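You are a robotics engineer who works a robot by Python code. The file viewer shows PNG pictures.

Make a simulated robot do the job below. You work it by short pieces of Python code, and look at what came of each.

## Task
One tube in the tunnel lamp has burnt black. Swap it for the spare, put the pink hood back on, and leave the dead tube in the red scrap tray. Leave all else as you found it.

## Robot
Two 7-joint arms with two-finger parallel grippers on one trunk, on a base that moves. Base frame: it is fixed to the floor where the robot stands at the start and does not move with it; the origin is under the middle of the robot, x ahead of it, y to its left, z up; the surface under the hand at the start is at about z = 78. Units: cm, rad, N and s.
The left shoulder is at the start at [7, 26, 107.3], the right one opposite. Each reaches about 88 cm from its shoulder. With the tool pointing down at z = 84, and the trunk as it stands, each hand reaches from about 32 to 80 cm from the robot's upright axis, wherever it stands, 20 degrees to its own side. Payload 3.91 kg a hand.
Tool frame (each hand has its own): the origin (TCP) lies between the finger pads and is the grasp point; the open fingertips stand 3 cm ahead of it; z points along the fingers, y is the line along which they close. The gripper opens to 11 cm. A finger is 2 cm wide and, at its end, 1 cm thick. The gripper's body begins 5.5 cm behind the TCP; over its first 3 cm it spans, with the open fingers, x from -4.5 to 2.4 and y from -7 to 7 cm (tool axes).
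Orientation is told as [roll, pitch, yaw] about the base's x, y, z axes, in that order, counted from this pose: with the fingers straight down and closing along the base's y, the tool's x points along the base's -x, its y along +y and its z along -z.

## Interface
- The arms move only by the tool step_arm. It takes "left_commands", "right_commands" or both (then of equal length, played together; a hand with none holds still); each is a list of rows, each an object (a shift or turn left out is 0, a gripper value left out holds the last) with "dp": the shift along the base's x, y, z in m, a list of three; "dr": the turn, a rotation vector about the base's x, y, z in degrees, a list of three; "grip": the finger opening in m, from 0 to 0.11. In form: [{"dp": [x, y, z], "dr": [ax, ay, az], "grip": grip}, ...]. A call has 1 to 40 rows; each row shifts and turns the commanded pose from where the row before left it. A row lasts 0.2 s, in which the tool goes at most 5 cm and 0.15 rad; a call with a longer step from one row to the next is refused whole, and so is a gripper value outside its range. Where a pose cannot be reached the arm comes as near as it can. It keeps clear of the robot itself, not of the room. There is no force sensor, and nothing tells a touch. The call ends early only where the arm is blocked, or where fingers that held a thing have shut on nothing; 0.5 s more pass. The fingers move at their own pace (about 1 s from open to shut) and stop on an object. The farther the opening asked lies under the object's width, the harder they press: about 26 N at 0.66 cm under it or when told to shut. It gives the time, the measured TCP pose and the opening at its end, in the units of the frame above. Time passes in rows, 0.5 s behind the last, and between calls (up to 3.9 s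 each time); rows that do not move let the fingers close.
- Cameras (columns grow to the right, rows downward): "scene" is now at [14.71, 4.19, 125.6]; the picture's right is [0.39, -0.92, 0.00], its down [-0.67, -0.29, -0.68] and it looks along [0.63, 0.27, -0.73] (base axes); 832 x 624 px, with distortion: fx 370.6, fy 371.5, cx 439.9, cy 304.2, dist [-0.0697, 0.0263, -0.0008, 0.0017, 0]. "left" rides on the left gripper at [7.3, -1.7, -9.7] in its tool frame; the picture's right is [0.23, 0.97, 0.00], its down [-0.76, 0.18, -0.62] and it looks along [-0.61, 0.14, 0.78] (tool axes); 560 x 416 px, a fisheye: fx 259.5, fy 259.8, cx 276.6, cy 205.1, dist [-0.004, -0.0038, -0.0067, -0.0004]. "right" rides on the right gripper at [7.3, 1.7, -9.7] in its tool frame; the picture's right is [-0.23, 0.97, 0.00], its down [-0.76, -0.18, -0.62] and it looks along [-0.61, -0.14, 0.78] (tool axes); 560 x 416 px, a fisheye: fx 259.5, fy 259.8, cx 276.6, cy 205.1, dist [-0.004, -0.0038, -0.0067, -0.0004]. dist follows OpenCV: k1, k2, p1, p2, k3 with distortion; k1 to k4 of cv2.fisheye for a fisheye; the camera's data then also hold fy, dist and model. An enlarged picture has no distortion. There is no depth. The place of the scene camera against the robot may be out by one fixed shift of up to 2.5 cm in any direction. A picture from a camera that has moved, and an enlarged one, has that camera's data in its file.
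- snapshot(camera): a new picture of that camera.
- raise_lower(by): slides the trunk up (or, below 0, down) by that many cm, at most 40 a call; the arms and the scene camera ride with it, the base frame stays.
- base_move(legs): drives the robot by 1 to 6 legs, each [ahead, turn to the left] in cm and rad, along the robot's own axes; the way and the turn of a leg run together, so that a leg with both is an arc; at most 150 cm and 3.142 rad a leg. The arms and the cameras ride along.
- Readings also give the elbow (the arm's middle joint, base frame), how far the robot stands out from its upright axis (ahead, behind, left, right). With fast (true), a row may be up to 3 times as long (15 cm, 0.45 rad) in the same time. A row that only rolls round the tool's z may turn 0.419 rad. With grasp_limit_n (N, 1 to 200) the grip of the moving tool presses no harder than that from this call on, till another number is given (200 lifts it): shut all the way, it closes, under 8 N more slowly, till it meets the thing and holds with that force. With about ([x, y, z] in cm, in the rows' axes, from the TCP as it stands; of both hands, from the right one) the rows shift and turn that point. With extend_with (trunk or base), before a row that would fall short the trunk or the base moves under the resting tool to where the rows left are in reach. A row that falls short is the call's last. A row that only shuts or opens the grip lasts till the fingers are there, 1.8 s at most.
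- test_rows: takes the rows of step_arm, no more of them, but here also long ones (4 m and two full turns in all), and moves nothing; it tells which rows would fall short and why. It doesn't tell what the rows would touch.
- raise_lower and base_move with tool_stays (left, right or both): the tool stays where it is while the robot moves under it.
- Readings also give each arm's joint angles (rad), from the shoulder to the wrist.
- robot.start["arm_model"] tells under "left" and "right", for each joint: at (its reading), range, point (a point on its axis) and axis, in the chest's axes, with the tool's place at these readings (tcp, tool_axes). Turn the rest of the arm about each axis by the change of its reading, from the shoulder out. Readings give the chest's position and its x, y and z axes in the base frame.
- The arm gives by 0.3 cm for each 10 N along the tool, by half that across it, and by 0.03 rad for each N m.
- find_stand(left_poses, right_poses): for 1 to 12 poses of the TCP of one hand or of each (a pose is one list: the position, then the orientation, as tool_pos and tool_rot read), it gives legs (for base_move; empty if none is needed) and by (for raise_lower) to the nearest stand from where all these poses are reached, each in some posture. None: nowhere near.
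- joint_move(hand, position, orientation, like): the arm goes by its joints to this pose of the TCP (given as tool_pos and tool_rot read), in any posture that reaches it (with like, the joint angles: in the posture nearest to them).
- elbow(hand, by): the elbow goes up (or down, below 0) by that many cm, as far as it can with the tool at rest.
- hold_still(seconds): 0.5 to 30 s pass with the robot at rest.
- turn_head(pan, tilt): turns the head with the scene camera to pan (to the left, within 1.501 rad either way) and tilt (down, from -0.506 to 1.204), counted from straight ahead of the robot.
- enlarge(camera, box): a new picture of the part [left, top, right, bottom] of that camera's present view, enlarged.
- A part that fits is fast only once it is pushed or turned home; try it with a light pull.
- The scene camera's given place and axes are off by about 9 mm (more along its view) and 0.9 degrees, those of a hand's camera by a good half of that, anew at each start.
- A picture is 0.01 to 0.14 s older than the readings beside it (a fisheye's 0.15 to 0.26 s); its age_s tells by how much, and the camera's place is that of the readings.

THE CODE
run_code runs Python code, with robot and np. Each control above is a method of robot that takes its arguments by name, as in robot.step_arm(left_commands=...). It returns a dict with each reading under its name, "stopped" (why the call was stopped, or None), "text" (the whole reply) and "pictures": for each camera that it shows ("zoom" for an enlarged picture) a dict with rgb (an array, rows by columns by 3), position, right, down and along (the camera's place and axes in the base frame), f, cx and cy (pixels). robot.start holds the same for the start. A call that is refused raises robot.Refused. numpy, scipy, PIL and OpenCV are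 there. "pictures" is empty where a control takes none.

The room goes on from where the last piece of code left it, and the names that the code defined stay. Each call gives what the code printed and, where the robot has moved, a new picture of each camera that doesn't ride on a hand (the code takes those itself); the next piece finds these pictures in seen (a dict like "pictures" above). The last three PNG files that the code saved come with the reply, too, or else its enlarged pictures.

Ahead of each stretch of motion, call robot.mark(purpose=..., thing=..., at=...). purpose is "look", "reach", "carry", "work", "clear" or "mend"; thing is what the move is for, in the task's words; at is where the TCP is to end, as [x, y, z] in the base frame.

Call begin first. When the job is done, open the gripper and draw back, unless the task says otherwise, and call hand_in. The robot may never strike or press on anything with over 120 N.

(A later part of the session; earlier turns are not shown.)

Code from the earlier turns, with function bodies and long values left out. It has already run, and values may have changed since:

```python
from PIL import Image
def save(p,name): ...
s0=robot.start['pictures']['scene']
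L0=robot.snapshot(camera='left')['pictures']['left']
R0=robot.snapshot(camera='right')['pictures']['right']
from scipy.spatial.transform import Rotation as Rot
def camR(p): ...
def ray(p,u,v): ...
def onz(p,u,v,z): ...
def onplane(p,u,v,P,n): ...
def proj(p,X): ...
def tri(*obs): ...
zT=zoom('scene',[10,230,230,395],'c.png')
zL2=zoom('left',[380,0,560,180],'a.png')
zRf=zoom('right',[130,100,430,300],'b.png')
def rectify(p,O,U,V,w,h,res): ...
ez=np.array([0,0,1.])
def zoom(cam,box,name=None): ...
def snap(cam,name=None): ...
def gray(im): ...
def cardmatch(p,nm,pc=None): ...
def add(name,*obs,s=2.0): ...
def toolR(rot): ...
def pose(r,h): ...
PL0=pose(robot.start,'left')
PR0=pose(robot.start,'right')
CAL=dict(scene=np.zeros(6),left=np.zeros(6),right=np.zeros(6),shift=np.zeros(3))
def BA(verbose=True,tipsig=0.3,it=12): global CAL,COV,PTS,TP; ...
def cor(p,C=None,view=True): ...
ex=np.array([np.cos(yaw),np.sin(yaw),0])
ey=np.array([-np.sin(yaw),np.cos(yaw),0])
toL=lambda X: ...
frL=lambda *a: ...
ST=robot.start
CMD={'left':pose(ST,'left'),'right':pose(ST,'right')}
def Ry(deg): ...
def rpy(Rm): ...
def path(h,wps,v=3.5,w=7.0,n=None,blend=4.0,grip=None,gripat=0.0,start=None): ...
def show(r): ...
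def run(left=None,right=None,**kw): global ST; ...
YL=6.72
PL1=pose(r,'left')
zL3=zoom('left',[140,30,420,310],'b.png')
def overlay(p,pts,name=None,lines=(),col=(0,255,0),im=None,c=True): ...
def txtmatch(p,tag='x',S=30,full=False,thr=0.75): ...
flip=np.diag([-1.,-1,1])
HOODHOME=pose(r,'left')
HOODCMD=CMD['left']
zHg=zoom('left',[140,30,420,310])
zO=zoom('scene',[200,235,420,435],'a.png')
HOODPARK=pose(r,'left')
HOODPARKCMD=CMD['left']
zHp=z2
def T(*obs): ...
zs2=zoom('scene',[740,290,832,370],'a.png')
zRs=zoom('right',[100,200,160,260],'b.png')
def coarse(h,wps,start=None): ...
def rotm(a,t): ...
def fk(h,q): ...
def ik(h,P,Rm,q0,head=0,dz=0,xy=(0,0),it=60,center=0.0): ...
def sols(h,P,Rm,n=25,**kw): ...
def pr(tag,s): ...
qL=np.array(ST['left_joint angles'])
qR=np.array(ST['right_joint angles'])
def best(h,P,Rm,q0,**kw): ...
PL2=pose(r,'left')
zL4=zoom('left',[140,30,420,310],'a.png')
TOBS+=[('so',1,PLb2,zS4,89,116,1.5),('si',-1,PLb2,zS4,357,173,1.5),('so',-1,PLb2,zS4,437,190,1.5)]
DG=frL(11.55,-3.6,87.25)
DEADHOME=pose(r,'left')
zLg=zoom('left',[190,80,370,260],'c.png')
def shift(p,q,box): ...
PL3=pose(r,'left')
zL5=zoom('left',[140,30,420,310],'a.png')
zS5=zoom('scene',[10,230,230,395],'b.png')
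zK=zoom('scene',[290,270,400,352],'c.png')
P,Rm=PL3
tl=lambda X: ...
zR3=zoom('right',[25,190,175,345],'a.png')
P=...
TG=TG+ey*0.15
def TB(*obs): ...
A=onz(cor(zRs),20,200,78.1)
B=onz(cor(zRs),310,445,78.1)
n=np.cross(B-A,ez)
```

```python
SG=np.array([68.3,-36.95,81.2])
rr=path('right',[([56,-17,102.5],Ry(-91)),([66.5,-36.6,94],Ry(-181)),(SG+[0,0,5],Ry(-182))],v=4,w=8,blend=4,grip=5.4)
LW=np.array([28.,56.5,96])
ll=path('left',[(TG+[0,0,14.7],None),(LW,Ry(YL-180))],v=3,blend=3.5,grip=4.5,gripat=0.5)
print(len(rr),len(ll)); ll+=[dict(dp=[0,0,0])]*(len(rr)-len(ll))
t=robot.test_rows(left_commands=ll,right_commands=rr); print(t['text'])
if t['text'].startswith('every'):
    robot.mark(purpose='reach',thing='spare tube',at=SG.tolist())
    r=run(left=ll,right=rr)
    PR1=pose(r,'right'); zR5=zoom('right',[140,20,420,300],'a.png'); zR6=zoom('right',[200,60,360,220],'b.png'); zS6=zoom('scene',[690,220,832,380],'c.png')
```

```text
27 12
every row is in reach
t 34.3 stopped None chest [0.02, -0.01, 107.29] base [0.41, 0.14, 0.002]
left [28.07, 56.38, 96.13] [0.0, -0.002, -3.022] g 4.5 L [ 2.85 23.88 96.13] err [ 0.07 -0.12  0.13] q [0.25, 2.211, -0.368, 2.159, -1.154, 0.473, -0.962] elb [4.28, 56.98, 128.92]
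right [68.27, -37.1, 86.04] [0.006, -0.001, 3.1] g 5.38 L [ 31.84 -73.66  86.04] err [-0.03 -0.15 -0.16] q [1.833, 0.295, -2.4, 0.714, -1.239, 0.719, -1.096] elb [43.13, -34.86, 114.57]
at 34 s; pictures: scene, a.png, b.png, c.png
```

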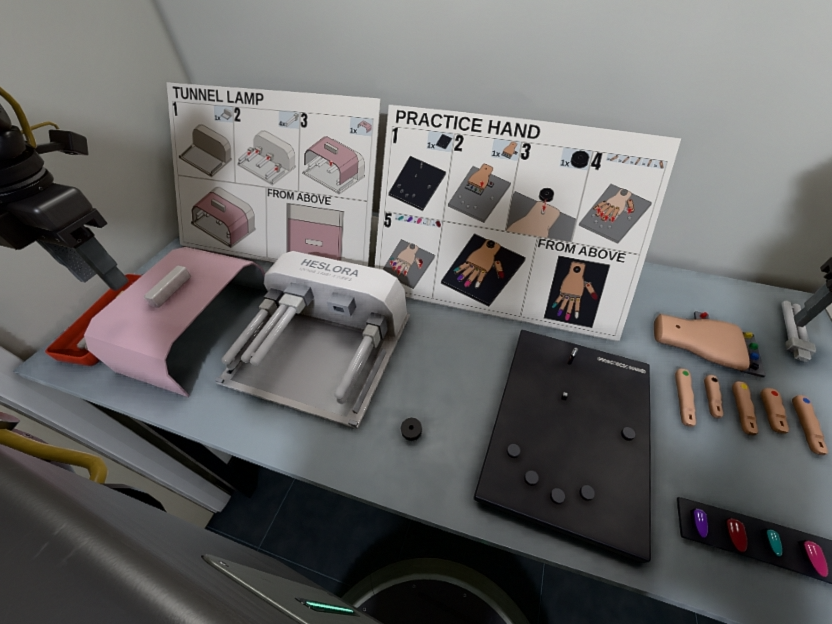

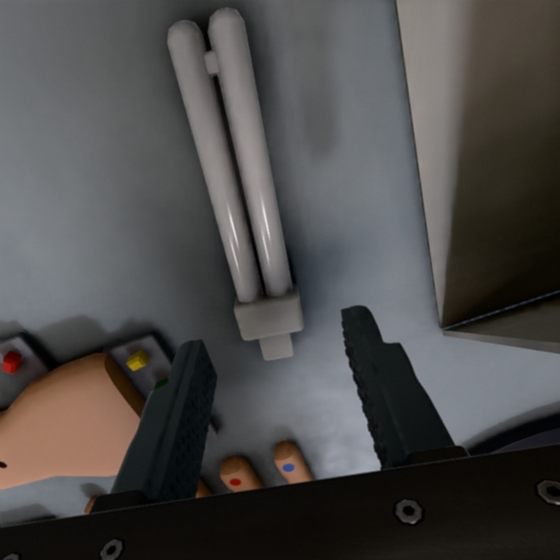

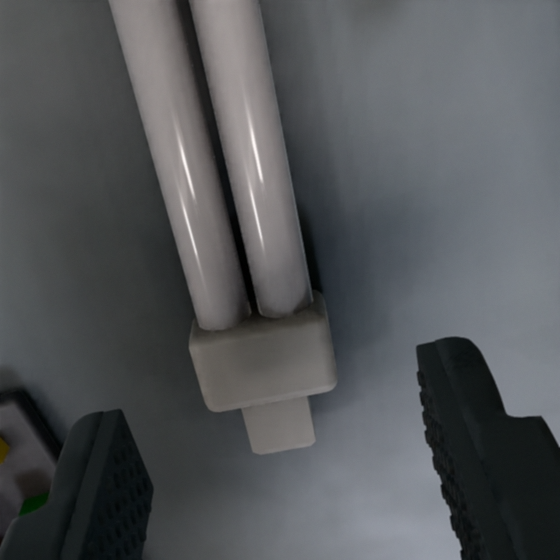

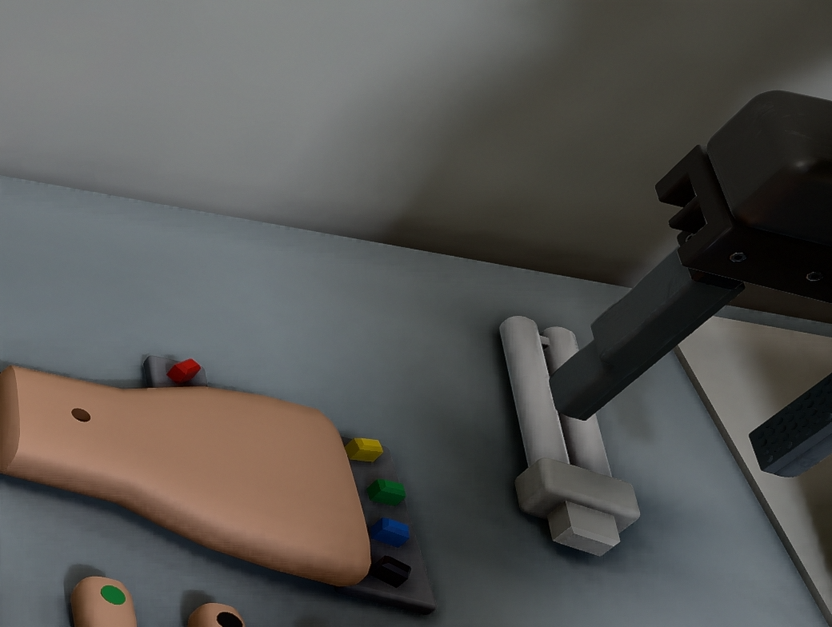

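```python
add('pTL',(zs2,530,519),(zRs,272,205),(zR6,251,449),s=1.5); add('pTR',(zs2,620,533),(zRs,231,217),(zR6,315,440),s=1.5)
add('card3',(zRs,20,200),(zR5,442,333),s=2.5)
add('pegY',(zs2,116,348),(zR5,138,360),s=2.5); add('plate',(zs2,155,349),(zR5,154,333),s=3)
PRb=(PR1[0],PR1[1]@flip)
TOBS+=[('so',1,PRb,zS6,738,257,1.5),('si',1,PRb,zS6,813,277,1.5),('si',1,PR1,zR5,409,511,1.5),('si',-1,PR1,zR5,111,550,1.5)]
BA()
for k in ('pTL','pTR','card3','plate'): print(k,PTS[k])
for k in ('sFL','sFR','cx_0'): print(k,toL(PTS[k]))
V=(np.array([80,-33,79.9]),np.array([0,-1.,0]),np.array([-1.,0,0]),8,16,0.02); V2=(np.array([80,-33,78.8]),)+V[1:]
Image.fromarray(np.hstack([rectify(cor(zR5),*V2)[0],rectify(cor(zR6),*V)[0],rectify(cor(zs2),*V)[0]])).save('a.png')
```

```text
3 rms [0.15, 0.14, 0.09, 0.21, 0.15, 0.09, 0.19, 0.12, 0.44, 0.38, 0.37, 0.43, 0.22, 0.24, 0.13, 0.38, 0.56, 0.83, 0.44, 0.46, 0.72, 0.41, 2.41, 0.55]
tool [1.  1.2 0.6 0.7 0.9 0.7 0.4 0.3 3.  1.4 0.8 0.7 1.  0.4 0.5 0.6 0.2 0.7
 0.7 0.5 0.2 0.5 0.9 1.  0.6 0.4 0.2 0.7 1.2 0.3 0.4 0.2 1.  1.  1.  0.5
 0.1 7.  4.6]
scene [ 0.149  0.011 -0.081] [-1.158  0.044 -0.167]
left [ 0.372 -0.245  0.317] [ 0.145 -0.001 -0.476]
right [-0.124 -0.179 -0.497] [-0.107 -0.031  0.21 ]
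shift [ 0.22  -0.973  0.124] []
[ 2.327  2.551  4.611 -6.596  0.964  5.586  2.825] sd [0.036 0.017 0.029 0.197 0.037 0.031 0.197] pt sd [0.08  0.073 0.225]
pTL [ 65.286 -35.993  79.557]
pTR [ 65.339 -37.42   79.759]
card3 [ 63.758 -45.358  78.597]
plate [ 68.031 -30.381  78.739]
sFL [13.129 -1.838 86.498]
sFR [13.152 -5.222 86.512]
cx_0 [18.413  4.054 88.005]
at 34 s; pictures: a.png
```

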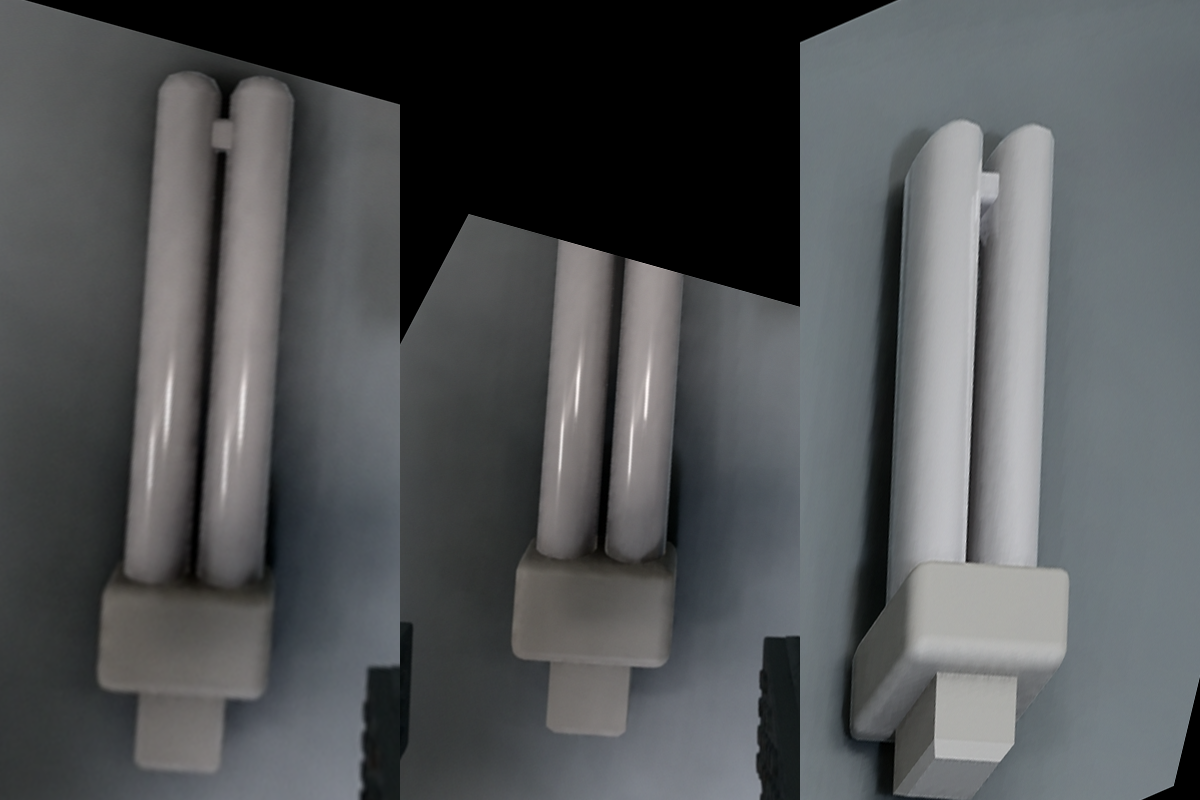

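```python
for nm,(P,Rm),p in (('L0',PL0,L0),('L1',PL1,zL3),('Lh',HOODHOME,zHg),('Lp',HOODPARK,zHp),('L2',PL2,zL4),('Ld',DEADHOME,zLg),('L3',PL3,zL5),('R0',PR0,R0),('R1',PR1,zR5)):
    print(nm,(p['position']-P)@Rm,Rot.from_matrix(Rm.T@camR(p)).as_rotvec(degrees=True))
for p,uvs in ((zRf,[(422,425),(98,468)]),(zR5,[(409,511),(111,550)])):
    print([((u-p['cx'])/p['f'],(v-p['cy'])/p['f']) for u,v in uvs])
for r_ in (robot.start,ST):
    for h in ('left','right'):
        p,Rm,_,_=fk(h,r_[h+'_joint angles']); C=np.array(r_['chest axes']).T; print(h,C@p+r_['chest position']-r_[h+'_tool_pos'])
```

```text
L0 [ 7.27  -1.75  -9.783] [-32.603 -25.849  73.708]
L1 [ 7.183 -1.743 -9.81 ] [-32.497 -25.704  73.81 ]
Lh [ 7.314 -1.841 -9.666] [-32.343 -25.747  73.832]
Lp [ 7.541 -1.59  -9.757] [-32.631 -25.904  73.819]
L2 [ 7.182 -1.572 -9.704] [-32.411 -25.885  73.688]
Ld [ 7.28  -1.651 -9.721] [-32.574 -25.867  73.729]
L3 [ 7.155 -1.741 -9.672] [-32.502 -25.822  73.824]
R0 [ 7.287  1.585 -9.55 ] [-27.341 -34.37   98.866]
R1 [ 7.308  1.775 -9.617] [-27.431 -34.653  98.628]
[(0.37728754073702686, 0.33692654800701927), (-0.43494610177989473, 0.44472298821759837)]
[(0.37766247951938836, 0.33833970507919164), (-0.4361004915346805, 0.44483888585472414)]
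left [ 0.054 -0.105  0.079]
right [-0.006 -0.22  -0.007]
left [ 0.018 -0.014  0.054]
right [ 0.036 -0.085  0.136]
at 34 s; pictures: none, as the robot has not moved
```

```python
LV=[(PL0,L0),(PL1,zL3),(HOODHOME,zHg),(HOODPARK,zHp),(PL2,zL4),(DEADHOME,zLg),(PL3,zL5)]
mp=np.mean([(p['position']-P)@Rm for (P,Rm),p in LV],0); mR=Rot.from_matrix([Rm.T@camR(p) for (P,Rm),p in LV]).mean().as_matrix(); print(mp,mR.T)
MOUNT=dict(left=(np.array([7.3,-1.7,-9.7]),mR),right=(np.array([7.3,1.7,-9.7]),np.diag([1,-1.,1])@mR@np.diag([-1.,1,1])))
def tfc(p):
    a,M=MOUNT[p['cam']]; Rm=camR(p)@M.T; return np.array(p['position'])-Rm@a,Rm
TOBS=[(k,sg,(P if p['cam']=='scene' else tfc(p)),p,u,v,s) for k,sg,P,p,u,v,s in TOBS]
BA()
for k in ('pTL','pTR','card3','plate'): print(k,PTS[k])
for k in ('sFL','sFR','cx_0'): print(k,toL(PTS[k]))
print('tool by cam',tfc(zR5)[0],rpy(tfc(zR5)[1]),'cmd',CMD['right'][0],rpy(CMD['right'][1]))
print('hood home by cam',toL(tfc(zHg)[0]),toL(HOODCMD[0]),'park',toL(tfc(zHp)[0]),toL(HOODPARKCMD[0]),'dead',toL(tfc(zLg)[0]),toL(DG))
Image.fromarray(np.hstack([rectify(cor(zR5),*V2)[0],rectify(cor(zR6),*V)[0],rectify(cor(zs2),*V)[0]])).save('a.png')
```

```text
[ 7.275 -1.698 -9.73 ] [[ 0.227  0.974  0.   ]
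 [-0.761  0.178 -0.623]
 [-0.607  0.141  0.782]]
3 rms [0.17, 0.16, 0.09, 0.24, 0.14, 0.08, 0.2, 0.11, 0.46, 0.38, 0.38, 0.53, 0.27, 0.28, 0.12, 0.34, 0.54, 0.71, 0.4, 0.41, 0.73, 0.43, 2.39, 0.66]
tool [1.5 1.7 0.9 0.8 0.6 0.6 0.1 0.2 0.1 0.2 0.7 0.1 0.7 0.2 0.2 0.5 0.2 0.8
 0.8 0.5 0.7 1.1 0.5 0.6 0.4 0.2 0.3 0.8 1.2 0.4 0.4 0.3 0.8 0.8 0.9 0.3
 0.2 0.2 0.3]
scene [ 0.156  0.017 -0.075] [-1.079 -0.023 -0.127]
left [ 0.33  -0.169  0.233] [ 0.168  0.028 -0.432]
right [-0.208 -0.261 -0.437] [-0.145  0.083  0.289]
shift [ 0.219 -1.026  0.085] []
[ 2.349  2.555  4.626 -6.623  0.968  5.597  2.803] sd [0.036 0.017 0.029 0.197 0.037 0.031 0.197] pt sd [0.08  0.073 0.225]
pTL [ 65.304 -35.94   79.436]
pTR [ 65.356 -37.367  79.636]
card3 [ 63.774 -45.306  78.444]
plate [ 68.061 -30.335  78.625]
sFL [13.111 -1.845 86.571]
sFR [13.128 -5.231 86.586]
cx_0 [18.401  4.05  88.074]
tool by cam [ 68.262 -37.164  85.969] [ 0.004 -0.002  3.101] cmd [ 68.3  -36.95  86.2 ] [0.    0.    3.107]
hood home by cam [ 7.717  0.059 91.164] [ 7.7   0.03 91.2 ] park [ 7.961 21.613 90.445] [ 8.   21.5  90.25] dead [11.418 -3.62  87.24 ] [11.55 -3.6  87.25]
at 34 s; pictures: a.png
```

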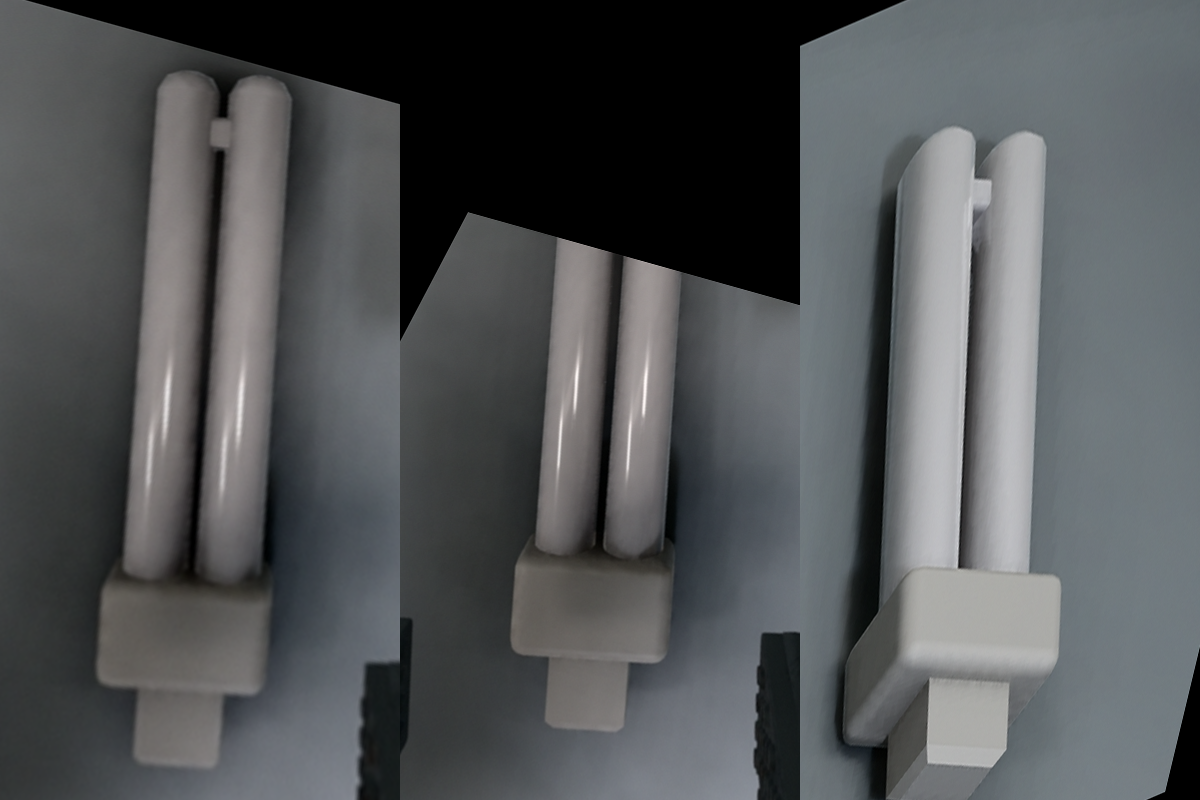

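```python
SG=np.array([68.3,-36.7,81.38])
robot.mark(purpose='reach',thing='spare tube',at=SG.tolist())
r=run(right=path('right',[(SG,Ry(-183.4))],n=5,grip=4.6)+[dict(grip=0.0)])
PR2=pose(r,'right'); zR7=zoom('right',[140,0,420,280],'a.png'); zR8=zoom('right',[200,80,360,240],'b.png'); zS7=zoom('scene',[722,270,832,380],'c.png')
for hd in (0.0,0.2,0.35,0.5):
    for P,y in (([55,-20,95],-90),([46,0,95],-30),([46,5,95],-22),([45,8,95],-22),(frL(8,-3.6,95),YL)):
        m,q,el=best('right',P,Ry(y),qR,head=hd); print(hd,np.round(P),y,round(m,2),q)
```

```text
t 36.3 stopped None chest [0.04, 0.01, 107.29] base [0.41, 0.14, 0.002]
left [28.09, 56.4, 96.11] [0.0, -0.002, -3.022] g 4.5 L [ 2.87 23.9  96.11] err [ 0.09 -0.1   0.11] q [0.25, 2.211, -0.368, 2.159, -1.154, 0.473, -0.962] elb [4.28, 56.98, 128.92]
right [68.23, -36.78, 81.35] [0.004, -0.002, 3.082] g 3.13 L [ 31.83 -73.34  81.35] err [-0.07 -0.08 -0.03] q [1.749, 0.307, -2.353, 0.717, -1.185, 0.648, -1.042] elb [43.46, -35.27, 111.62]
0.0 [ 55 -20  95] -90 0.26 [ 2.167  0.367 -2.117  1.669 -1.209  0.519 -1.899]
0.0 [46  0 95] -30 0.38 [ 2.21  -0.018 -1.966  1.762 -1.046  0.553 -2.389]
0.0 [46  5 95] -22 0.25 [ 2.226 -0.153 -1.991  1.631 -0.997  0.615 -2.502]
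0.0 [45  8 95] -22 0.18 [ 2.229 -0.225 -1.973  1.574 -0.997  0.637 -2.473]
0.0 [36. 30. 95.] 6.72 -1 None
0.2 [ 55 -20  95] -90 0.19 [ 2.251  0.658 -2.156  1.903 -1.272  0.45  -1.786]
0.2 [46  0 95] -30 0.36 [ 2.209  0.221 -1.959  1.983 -1.103  0.478 -2.236]
0.2 [46  5 95] -22 0.4 [ 2.208  0.089 -1.969  1.854 -1.069  0.518 -2.359]
0.2 [45  8 95] -22 0.41 [ 2.206  0.013 -1.955  1.799 -1.058  0.537 -2.326]
0.2 [36. 30. 95.] 6.72 -1 None
0.35 [ 55 -20  95] -90 0.12 [ 2.359  0.877 -2.216  2.054 -1.349  0.419 -1.727]
0.35 [46  0 95] -30 0.32 [ 2.229  0.401 -1.963  2.145 -1.144  0.443 -2.119]
0.35 [46  5 95] -22 0.35 [ 2.213  0.271 -1.965  2.019 -1.114  0.468 -2.245]
0.35 [45  8 95] -22 0.37 [ 2.207  0.191 -1.952  1.964 -1.098  0.483 -2.21 ]
0.35 [36. 30. 95.] 6.72 -1 None
0.5 [ 55 -20  95] -90 0.0 [ 2.547  1.095 -2.329  2.185 -1.466  0.408 -1.693]
0.5 [46  0 95] -30 0.21 [ 2.27   0.583 -1.977  2.303 -1.186  0.428 -2.005]
0.5 [46  5 95] -22 0.31 [ 2.238  0.452 -1.97   2.18  -1.156  0.438 -2.129]
0.5 [45  8 95] -22 0.33 [ 2.224  0.369 -1.956  2.126 -1.136  0.447 -2.092]
0.5 [36. 30. 95.] 6.72 0.15 [ 2.229 -0.252 -2.005  1.511 -0.984  0.668 -2.507]
at 36 s; pictures: scene, a.png, b.png, c.png
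```

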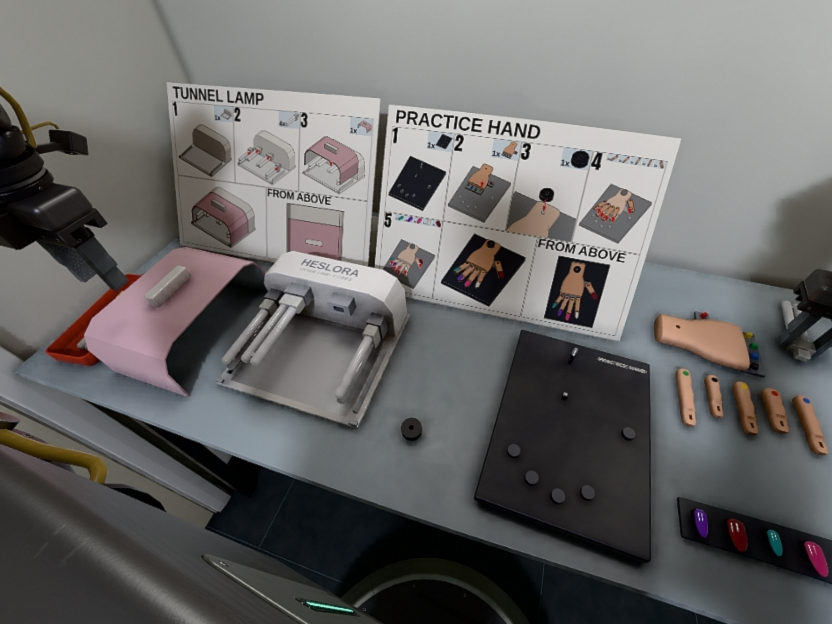

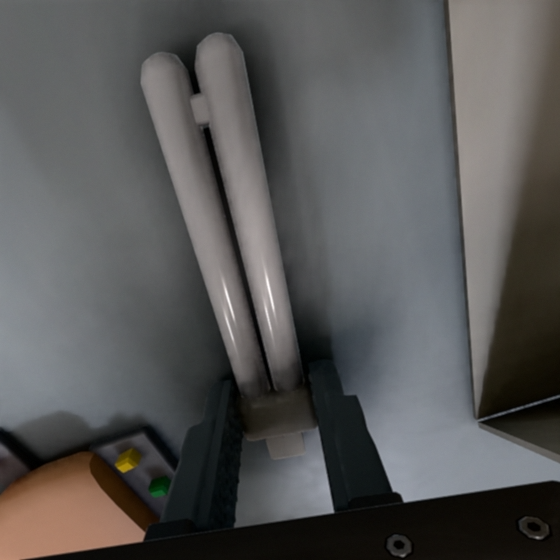

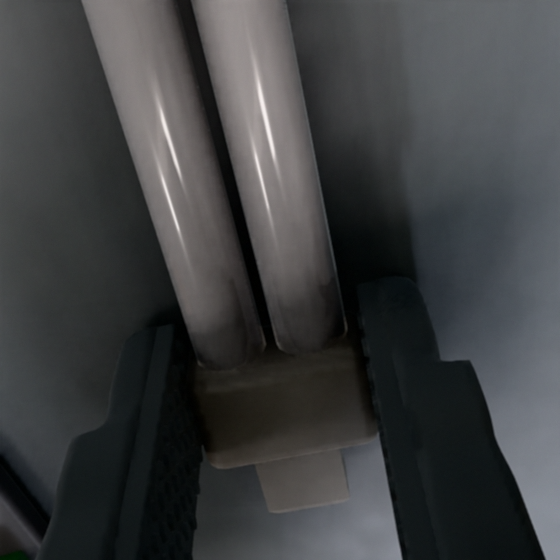

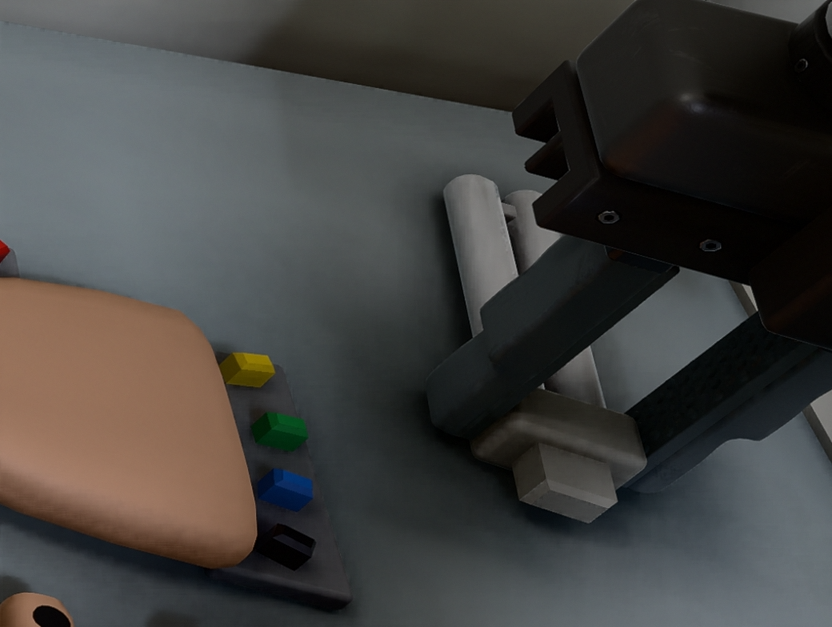

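```python
HD=0.5
c0=np.array([0.41,0.14,0]); PRE=c0+rotm(ez,-HD)@(frL(7.5,-3.6,94.5)-c0); print(PRE)
rr=path('right',[(SG+[-0.5,0.3,9],None),([63,-31,95],Ry(-170)),([54,-13,95],Ry(-95)),(PRE,Ry(YL-np.degrees(HD)))],v=4,w=8,blend=4)
t=robot.test_rows(right_commands=rr); print(len(rr),t['text'])
if t['text'].startswith('every'):
    robot.mark(purpose='carry',thing='spare tube',at=PRE.tolist())
    r=run(right=rr)
    PR3=pose(r,'right'); zR9=zoom('right',[140,0,420,280],'a.png'); zR10=zoom('right',[200,80,360,240],'b.png')
    u,v=proj(cor(snap('scene')),PR3[0]+PR3[1]@[3,0,2])[0]; zS8=zoom('scene',[u-80,v-60,u+80,v+60],'c.png'); print(r['stands out'])
```

```text
[45.696  9.006 94.5  ]
25 every row is in reach
t 41.9 stopped None chest [0.05, 0.02, 107.29] base [0.41, 0.14, 0.002]
left [28.09, 56.42, 96.1] [0.0, -0.002, -3.022] g 4.5 L [ 2.88 23.92 96.1 ] err [ 0.09 -0.08  0.1 ] q [0.25, 2.211, -0.368, 2.159, -1.154, 0.473, -0.962] elb [4.28, 56.98, 128.92]
right [45.46, 8.78, 94.56] [0.002, -0.004, -0.387] g 3.13 L [ 14.55 -25.43  94.56] err [-0.24 -0.23  0.06] q [2.238, -0.255, -2.016, 1.545, -0.944, 0.651, -2.461] elb [35.86, -13.61, 128.29]
[50.5, 28.4, 64.9, 32.9]
at 42 s; pictures: scene, a.png, b.png, c.png
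```

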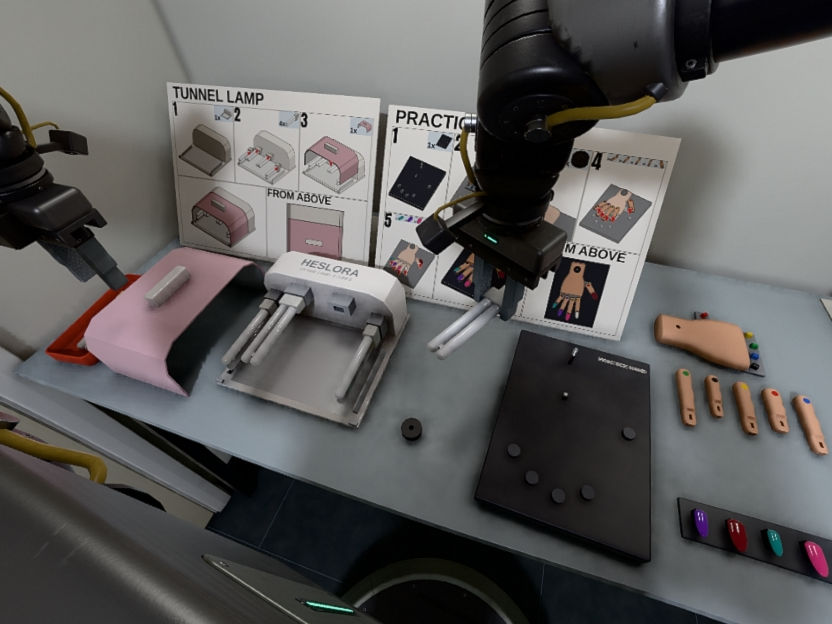

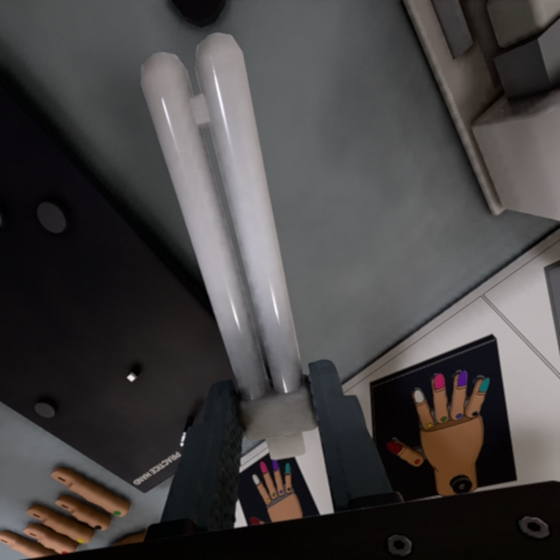

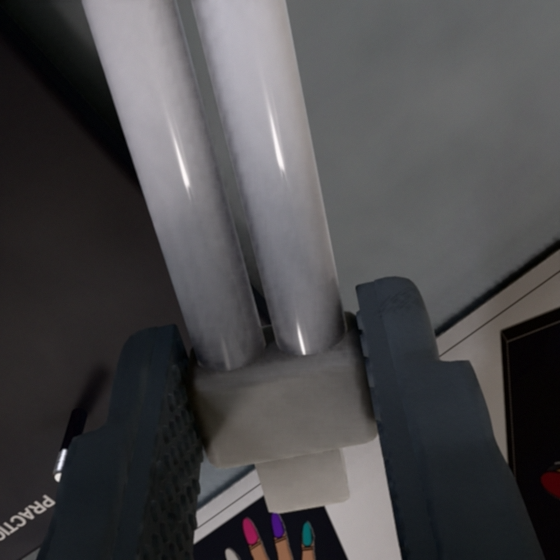

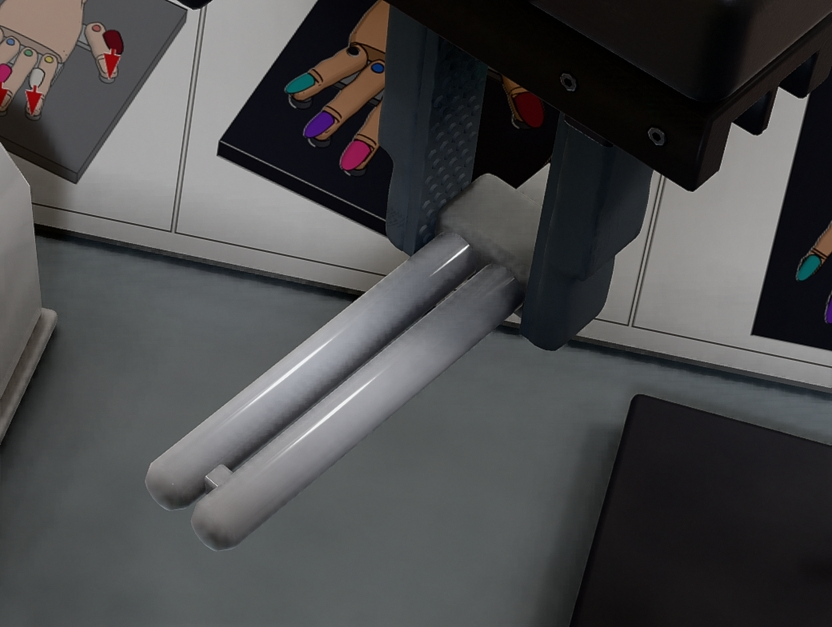

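```python
def inT(p,X): P,Rm=tfc(p); return (np.array(X)-P)@Rm
for a,b in (((220,58),(172,483)),((164,77),(218,523))):
    X,e=TB((zR9,*a),(zS8,*b)); print('tip',inT(zR9,X),e)
for a,b in (((271,514),(557,486)),((348,502),(617,499))):
    X,e=TB((zR8,*a),(zS7,*b)); print('plug',inT(zR8,X),e)
X,e=TB((zR10,378,438),(zS8,487,172)); print('cap corner',inT(zR10,X),e)
X,e=TB((zR10,357,286),(zS8,413,253)); print('finger corner',inT(zR10,X),e)
print('tcp z at grasp',tfc(zR8)[0],rpy(tfc(zR8)[1]))
robot.mark(purpose='carry',thing='spare tube',at=frL(7.5,-3.6,94.5).tolist())
r=robot.base_move(legs=[[0,HD]],tool_stays='left'); ST=r; print(r['text'])
CMD={h:pose(r,h) for h in('left','right')}; show(r)
zR11=zoom('right',[140,40,420,320],'a.png'); zR12=zoom('right',[200,80,360,240],'b.png')
S1=snap('scene'); u,v=proj(cor(S1),frL(8,-3.6,88))[0]; zS9=zoom('scene',[u-110,v-82,u+110,v+82],'c.png')
```

```text
tip [9.914 0.862 2.444] [0.03, 0.03]
tip [ 9.934 -0.6    2.412] [0.01, 0.01]
plug [-2.858 -0.703  1.479] [0.08, 0.08]
plug [-2.746  0.722  1.393] [0.03, 0.03]
cap corner [-1.3    1.534  1.361] [0.02, 0.02]
finger corner [1.115 1.661 2.513] [0.0, 0.0]
tcp z at grasp [ 68.148 -36.739  81.115] [ 0.003 -0.001  3.082]
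time: 46.7
left_tool_pos: [28.3, 56.33, 96.1]
left_tool_rot: [0.003, -0.003, -3.024]
left_gripper_width: 4.5
left_joint angles: [-0.695, 2.562, 0.553, 1.803, -0.984, 0.588, -0.925]
left_elbow: [4.74, 54.17, 130.53]
right_tool_pos: [35.95, 29.43, 94.3]
right_tool_rot: [0.001, 0.004, 0.108]
right_gripper_width: 3.13
right_joint angles: [2.236, -0.255, -2.019, 1.538, -0.944, 0.66, -2.464]
right_elbow: [38.47, 5.09, 128.39]
trunk travel left (down, up): [-58.3, 35.7]
robot x, y, heading: [-0.26, 0.11, 0.497]
stands out: [61.7, 28.4, 53.6, 32.9]
chest position: [0.05, 0.02, 107.29]
chest axes: [[0.8791, 0.4766, -0.0004], [-0.4766, 0.8791, -0.0001], [0.0003, 0.0003, 1.0]]
head pan, tilt: [0.405, 0.819]
t 46.7 stopped None chest [0.05, 0.02, 107.29] base [-0.26, 0.11, 0.497]
left [28.3, 56.33, 96.1] [0.003, -0.003, -3.024] g 4.5 L [ 3.07 23.8  96.1 ] err [0. 0. 0.] q [-0.695, 2.562, 0.553, 1.803, -0.984, 0.588, -0.925] elb [4.74, 54.17, 130.53]
right [35.95, 29.43, 94.3] [0.001, 0.004, 0.108] g 3.13 L [ 7.52 -3.81 94.3 ] err [0. 0. 0.] q [2.236, -0.255, -2.019, 1.538, -0.944, 0.66, -2.464] elb [38.47, 5.09, 128.39]
at 47 s; pictures: scene, a.png, b.png, c.png
```

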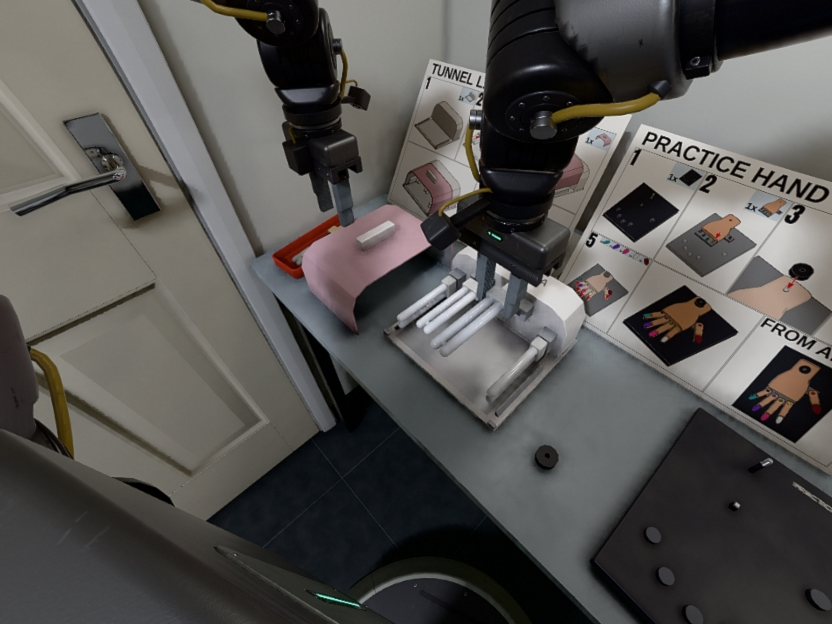

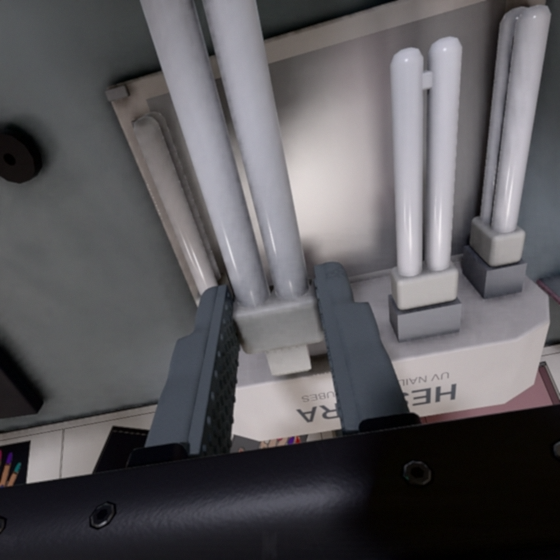

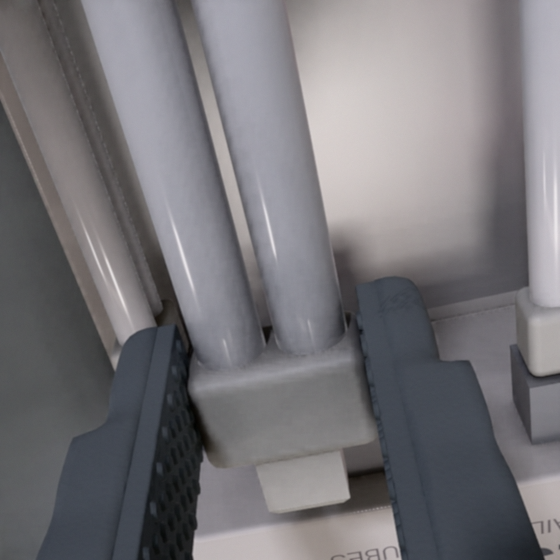

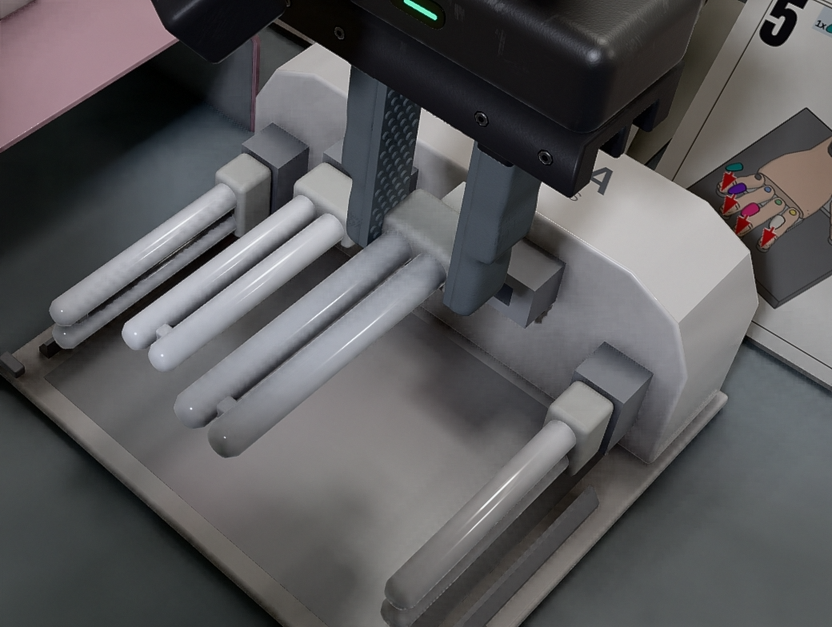

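```python
def cor(p,C=None,view=True):
    C=C or CAL; c=C[p['cam']]
    if view: c=c+C.get('view',{}).get((p['cam'],)+tuple(p['position']),0)
    M=camR(p); M2=M@Rot.from_rotvec(c[3:]).as_matrix(); sh=0
    if p['cam']=='scene':
        hd=np.arctan2(p['along'][1],p['along'][0])-0.405; sh=rotm(ez,hd*SHROT)@C['shift']
    q=dict(p); q['position']=np.array(p['position'])+M@c[:3]+sh
    q['right'],q['down'],q['along']=M2.T; return q
for SHROT in (0,1): print(SHROT,proj(cor(zS9),[PTS['sFR'],PTS['sBR'],PTS['hb2'],PTS['bBR']]).round(0).tolist())
print('seen (534,291) (565,264) (752,259) (728,396)')
print(proj(cor(zR11),[PTS['nFR'],PTS['nFL'],PTS['nBR'],PTS['nBL'],PTS['bFR']]).round(0).tolist(),'seen (397,314) (461,302) (399,341) (459,331) (106,91)')
print(toL(tfc(zR11)[0]),rpy(tfc(zR11)[1]))
RI=rotm(ey,np.radians(2.1))@Ry(YL+0.2); PLUG=np.array([-2.9,0.0,2.0])
PI0=frL(12.3,-3.55,85.47)-RI@PLUG; print(toL(PI0))
rr=path('right',[(PI0-ex*0.9+[0,0,0.3],RI),(PI0,None)],n=8,blend=1.0)
print(robot.test_rows(right_commands=rr+[dict(dp=(ex*0.035).tolist())])['text'])
```

```text
0 [[532.0, 287.0], [563.0, 260.0], [744.0, 247.0], [725.0, 396.0]]
1 [[528.0, 297.0], [559.0, 269.0], [742.0, 256.0], [722.0, 405.0]]
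seen (534,291) (565,264) (752,259) (728,396)
[[396.0, 313.0], [462.0, 299.0], [398.0, 340.0], [458.0, 328.0], [101.0, 90.0]] seen (397,314) (461,302) (399,341) (459,331) (106,91)
[ 7.512 -3.677 94.381] [0.    0.004 0.108]
[ 9.475 -3.56  87.575]
every row is in reach
at 47 s; pictures: scene
```

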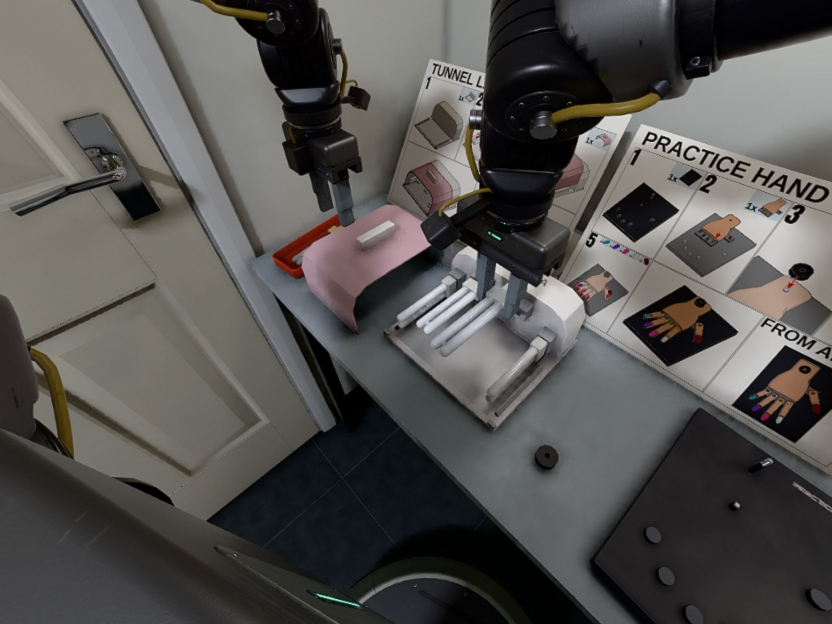

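```python
SHROT=0.3
robot.mark(purpose='carry',thing='spare tube',at=PI0.tolist())
r=run(right=rr)
PR4=pose(r,'right'); zR13=zoom('right',[140,20,420,300],'a.png'); zR14=zoom('right',[215,150,345,280],'b.png')
u,v=proj(cor(S1),frL(11,-3.6,86))[0]; zS10=zoom('scene',[u-66,v-50,u+66,v+50],'c.png'); zS11=zoom('scene',[380,250,620,430])
print(toL(tfc(zR14)[0]),rpy(tfc(zR14)[1]),rpy(RI))
```

```text
t 48.8 stopped None chest [0.03, 0.01, 107.29] base [-0.26, 0.11, 0.495]
left [28.3, 56.31, 96.11] [0.003, -0.003, -3.024] g 4.5 L [ 3.07 23.78 96.11] err [ 0.   -0.02  0.01] q [-0.693, 2.562, 0.553, 1.805, -0.984, 0.588, -0.923] elb [4.74, 54.17, 130.53]
right [37.88, 29.83, 87.72] [0.004, 0.029, 0.115] g 3.13 L [ 9.49 -3.63 87.72] err [ 0.02 -0.07  0.15] q [2.094, -0.267, -2.107, 1.499, -0.892, 0.571, -2.506] elb [40.4, 6.92, 123.87]
[ 9.456 -3.617 87.606] [0.003 0.031 0.116] [0.    0.037 0.121]
at 49 s; pictures: scene, a.png, b.png, c.png
```

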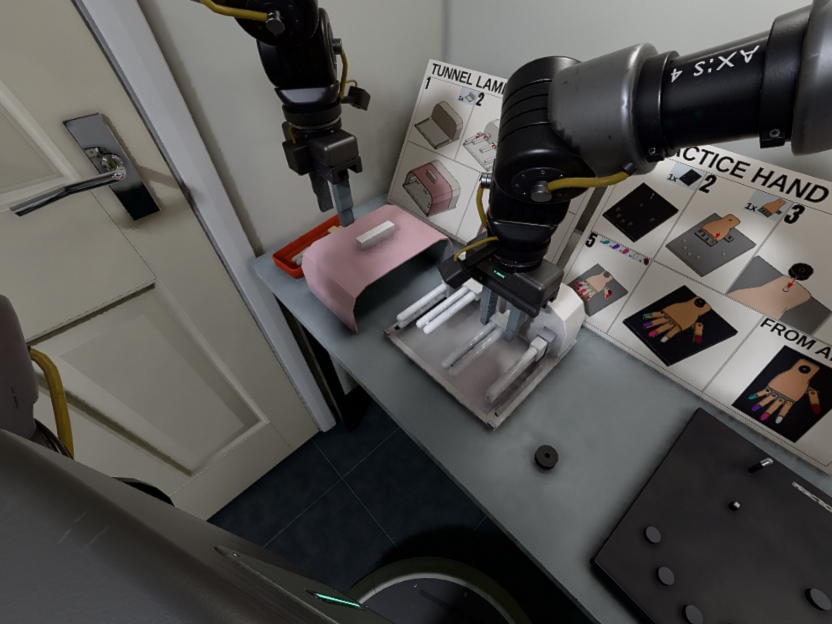

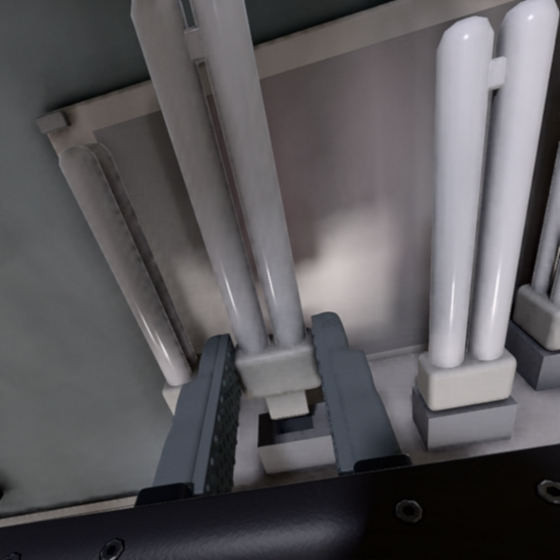

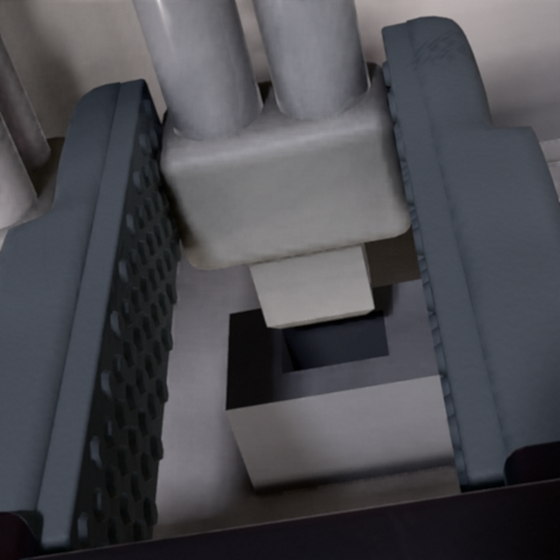

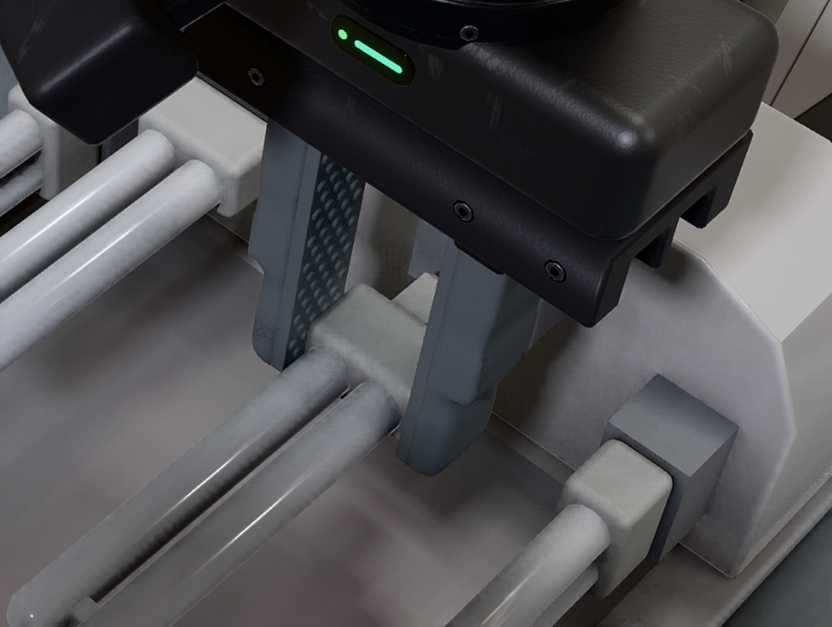

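```python
c=cor(zR14)
for n,uv in dict(holeR=(283,373),holeL=(388,355),sFR=(226,411),sFRb=(229,314)).items(): print(n,toL(onplane(c,*uv,frL(13.1,0,0),ex)))
for n,uv in dict(holeR=(283,373),holeL=(388,355),rootR=(250,266),rootL=(362,246),chR=(267,327),chL=(374,309)).items(): print(n,toL(onz(c,*uv,85.99)))
print('plug chL',T((zR14,374,309),(zS10,424,272)))
print('sock FLb',toL(onplane(cor(zS10),409,273,frL(13.1,0,0),ex)))
print('side sock',T((zS10,608,421),(zK,581,396)),T((zS10,689,476),(zK,684,420)))
for p,uvs in ((zS10,[(608,421),(689,476)]),(zK,[(581,396),(684,420)])): print([toL(onplane(cor(p),*uv,frL(13.1,0,0),ex)) for uv in uvs])
zR15=zoom('right',[150,0,430,280])
VV=(frL(16,7,85.47),-ey,-ex,16,18,0.025)
Image.fromarray(np.hstack([rectify(cor(p),*VV)[0] for p in (zR15,zS11,zO)])).save('a.png')
```

```text
holeR [13.1   -4.392 86.069]
holeL [13.1   -2.776 86.069]
sFR [13.1   -5.271 86.663]
sFRb [13.1   -5.284 84.472]
holeR [13.175 -4.408 85.99 ]
holeL [13.176 -2.781 85.99 ]
rootR [11.022 -4.397 85.99 ]
rootL [11.038 -2.794 85.99 ]
chR [12.2   -4.429 85.99 ]
chL [12.221 -2.83  85.99 ]
plug chL (array([12.436, -2.847, 85.737]), [0.0, 0.0])
sock FLb [13.1   -2.084 84.539]
side sock (array([12.424, -8.12 , 84.972]), [0.02, 0.02]) (array([ 12.442, -10.232,  84.963]), [0.01, 0.01])
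[array([13.1  , -7.852, 84.129]), array([ 13.1  , -10.015,  84.129])]
[array([13.1  , -7.661, 83.989]), array([13.1  , -9.836, 84.019])]
at 49 s; pictures: a.png
```

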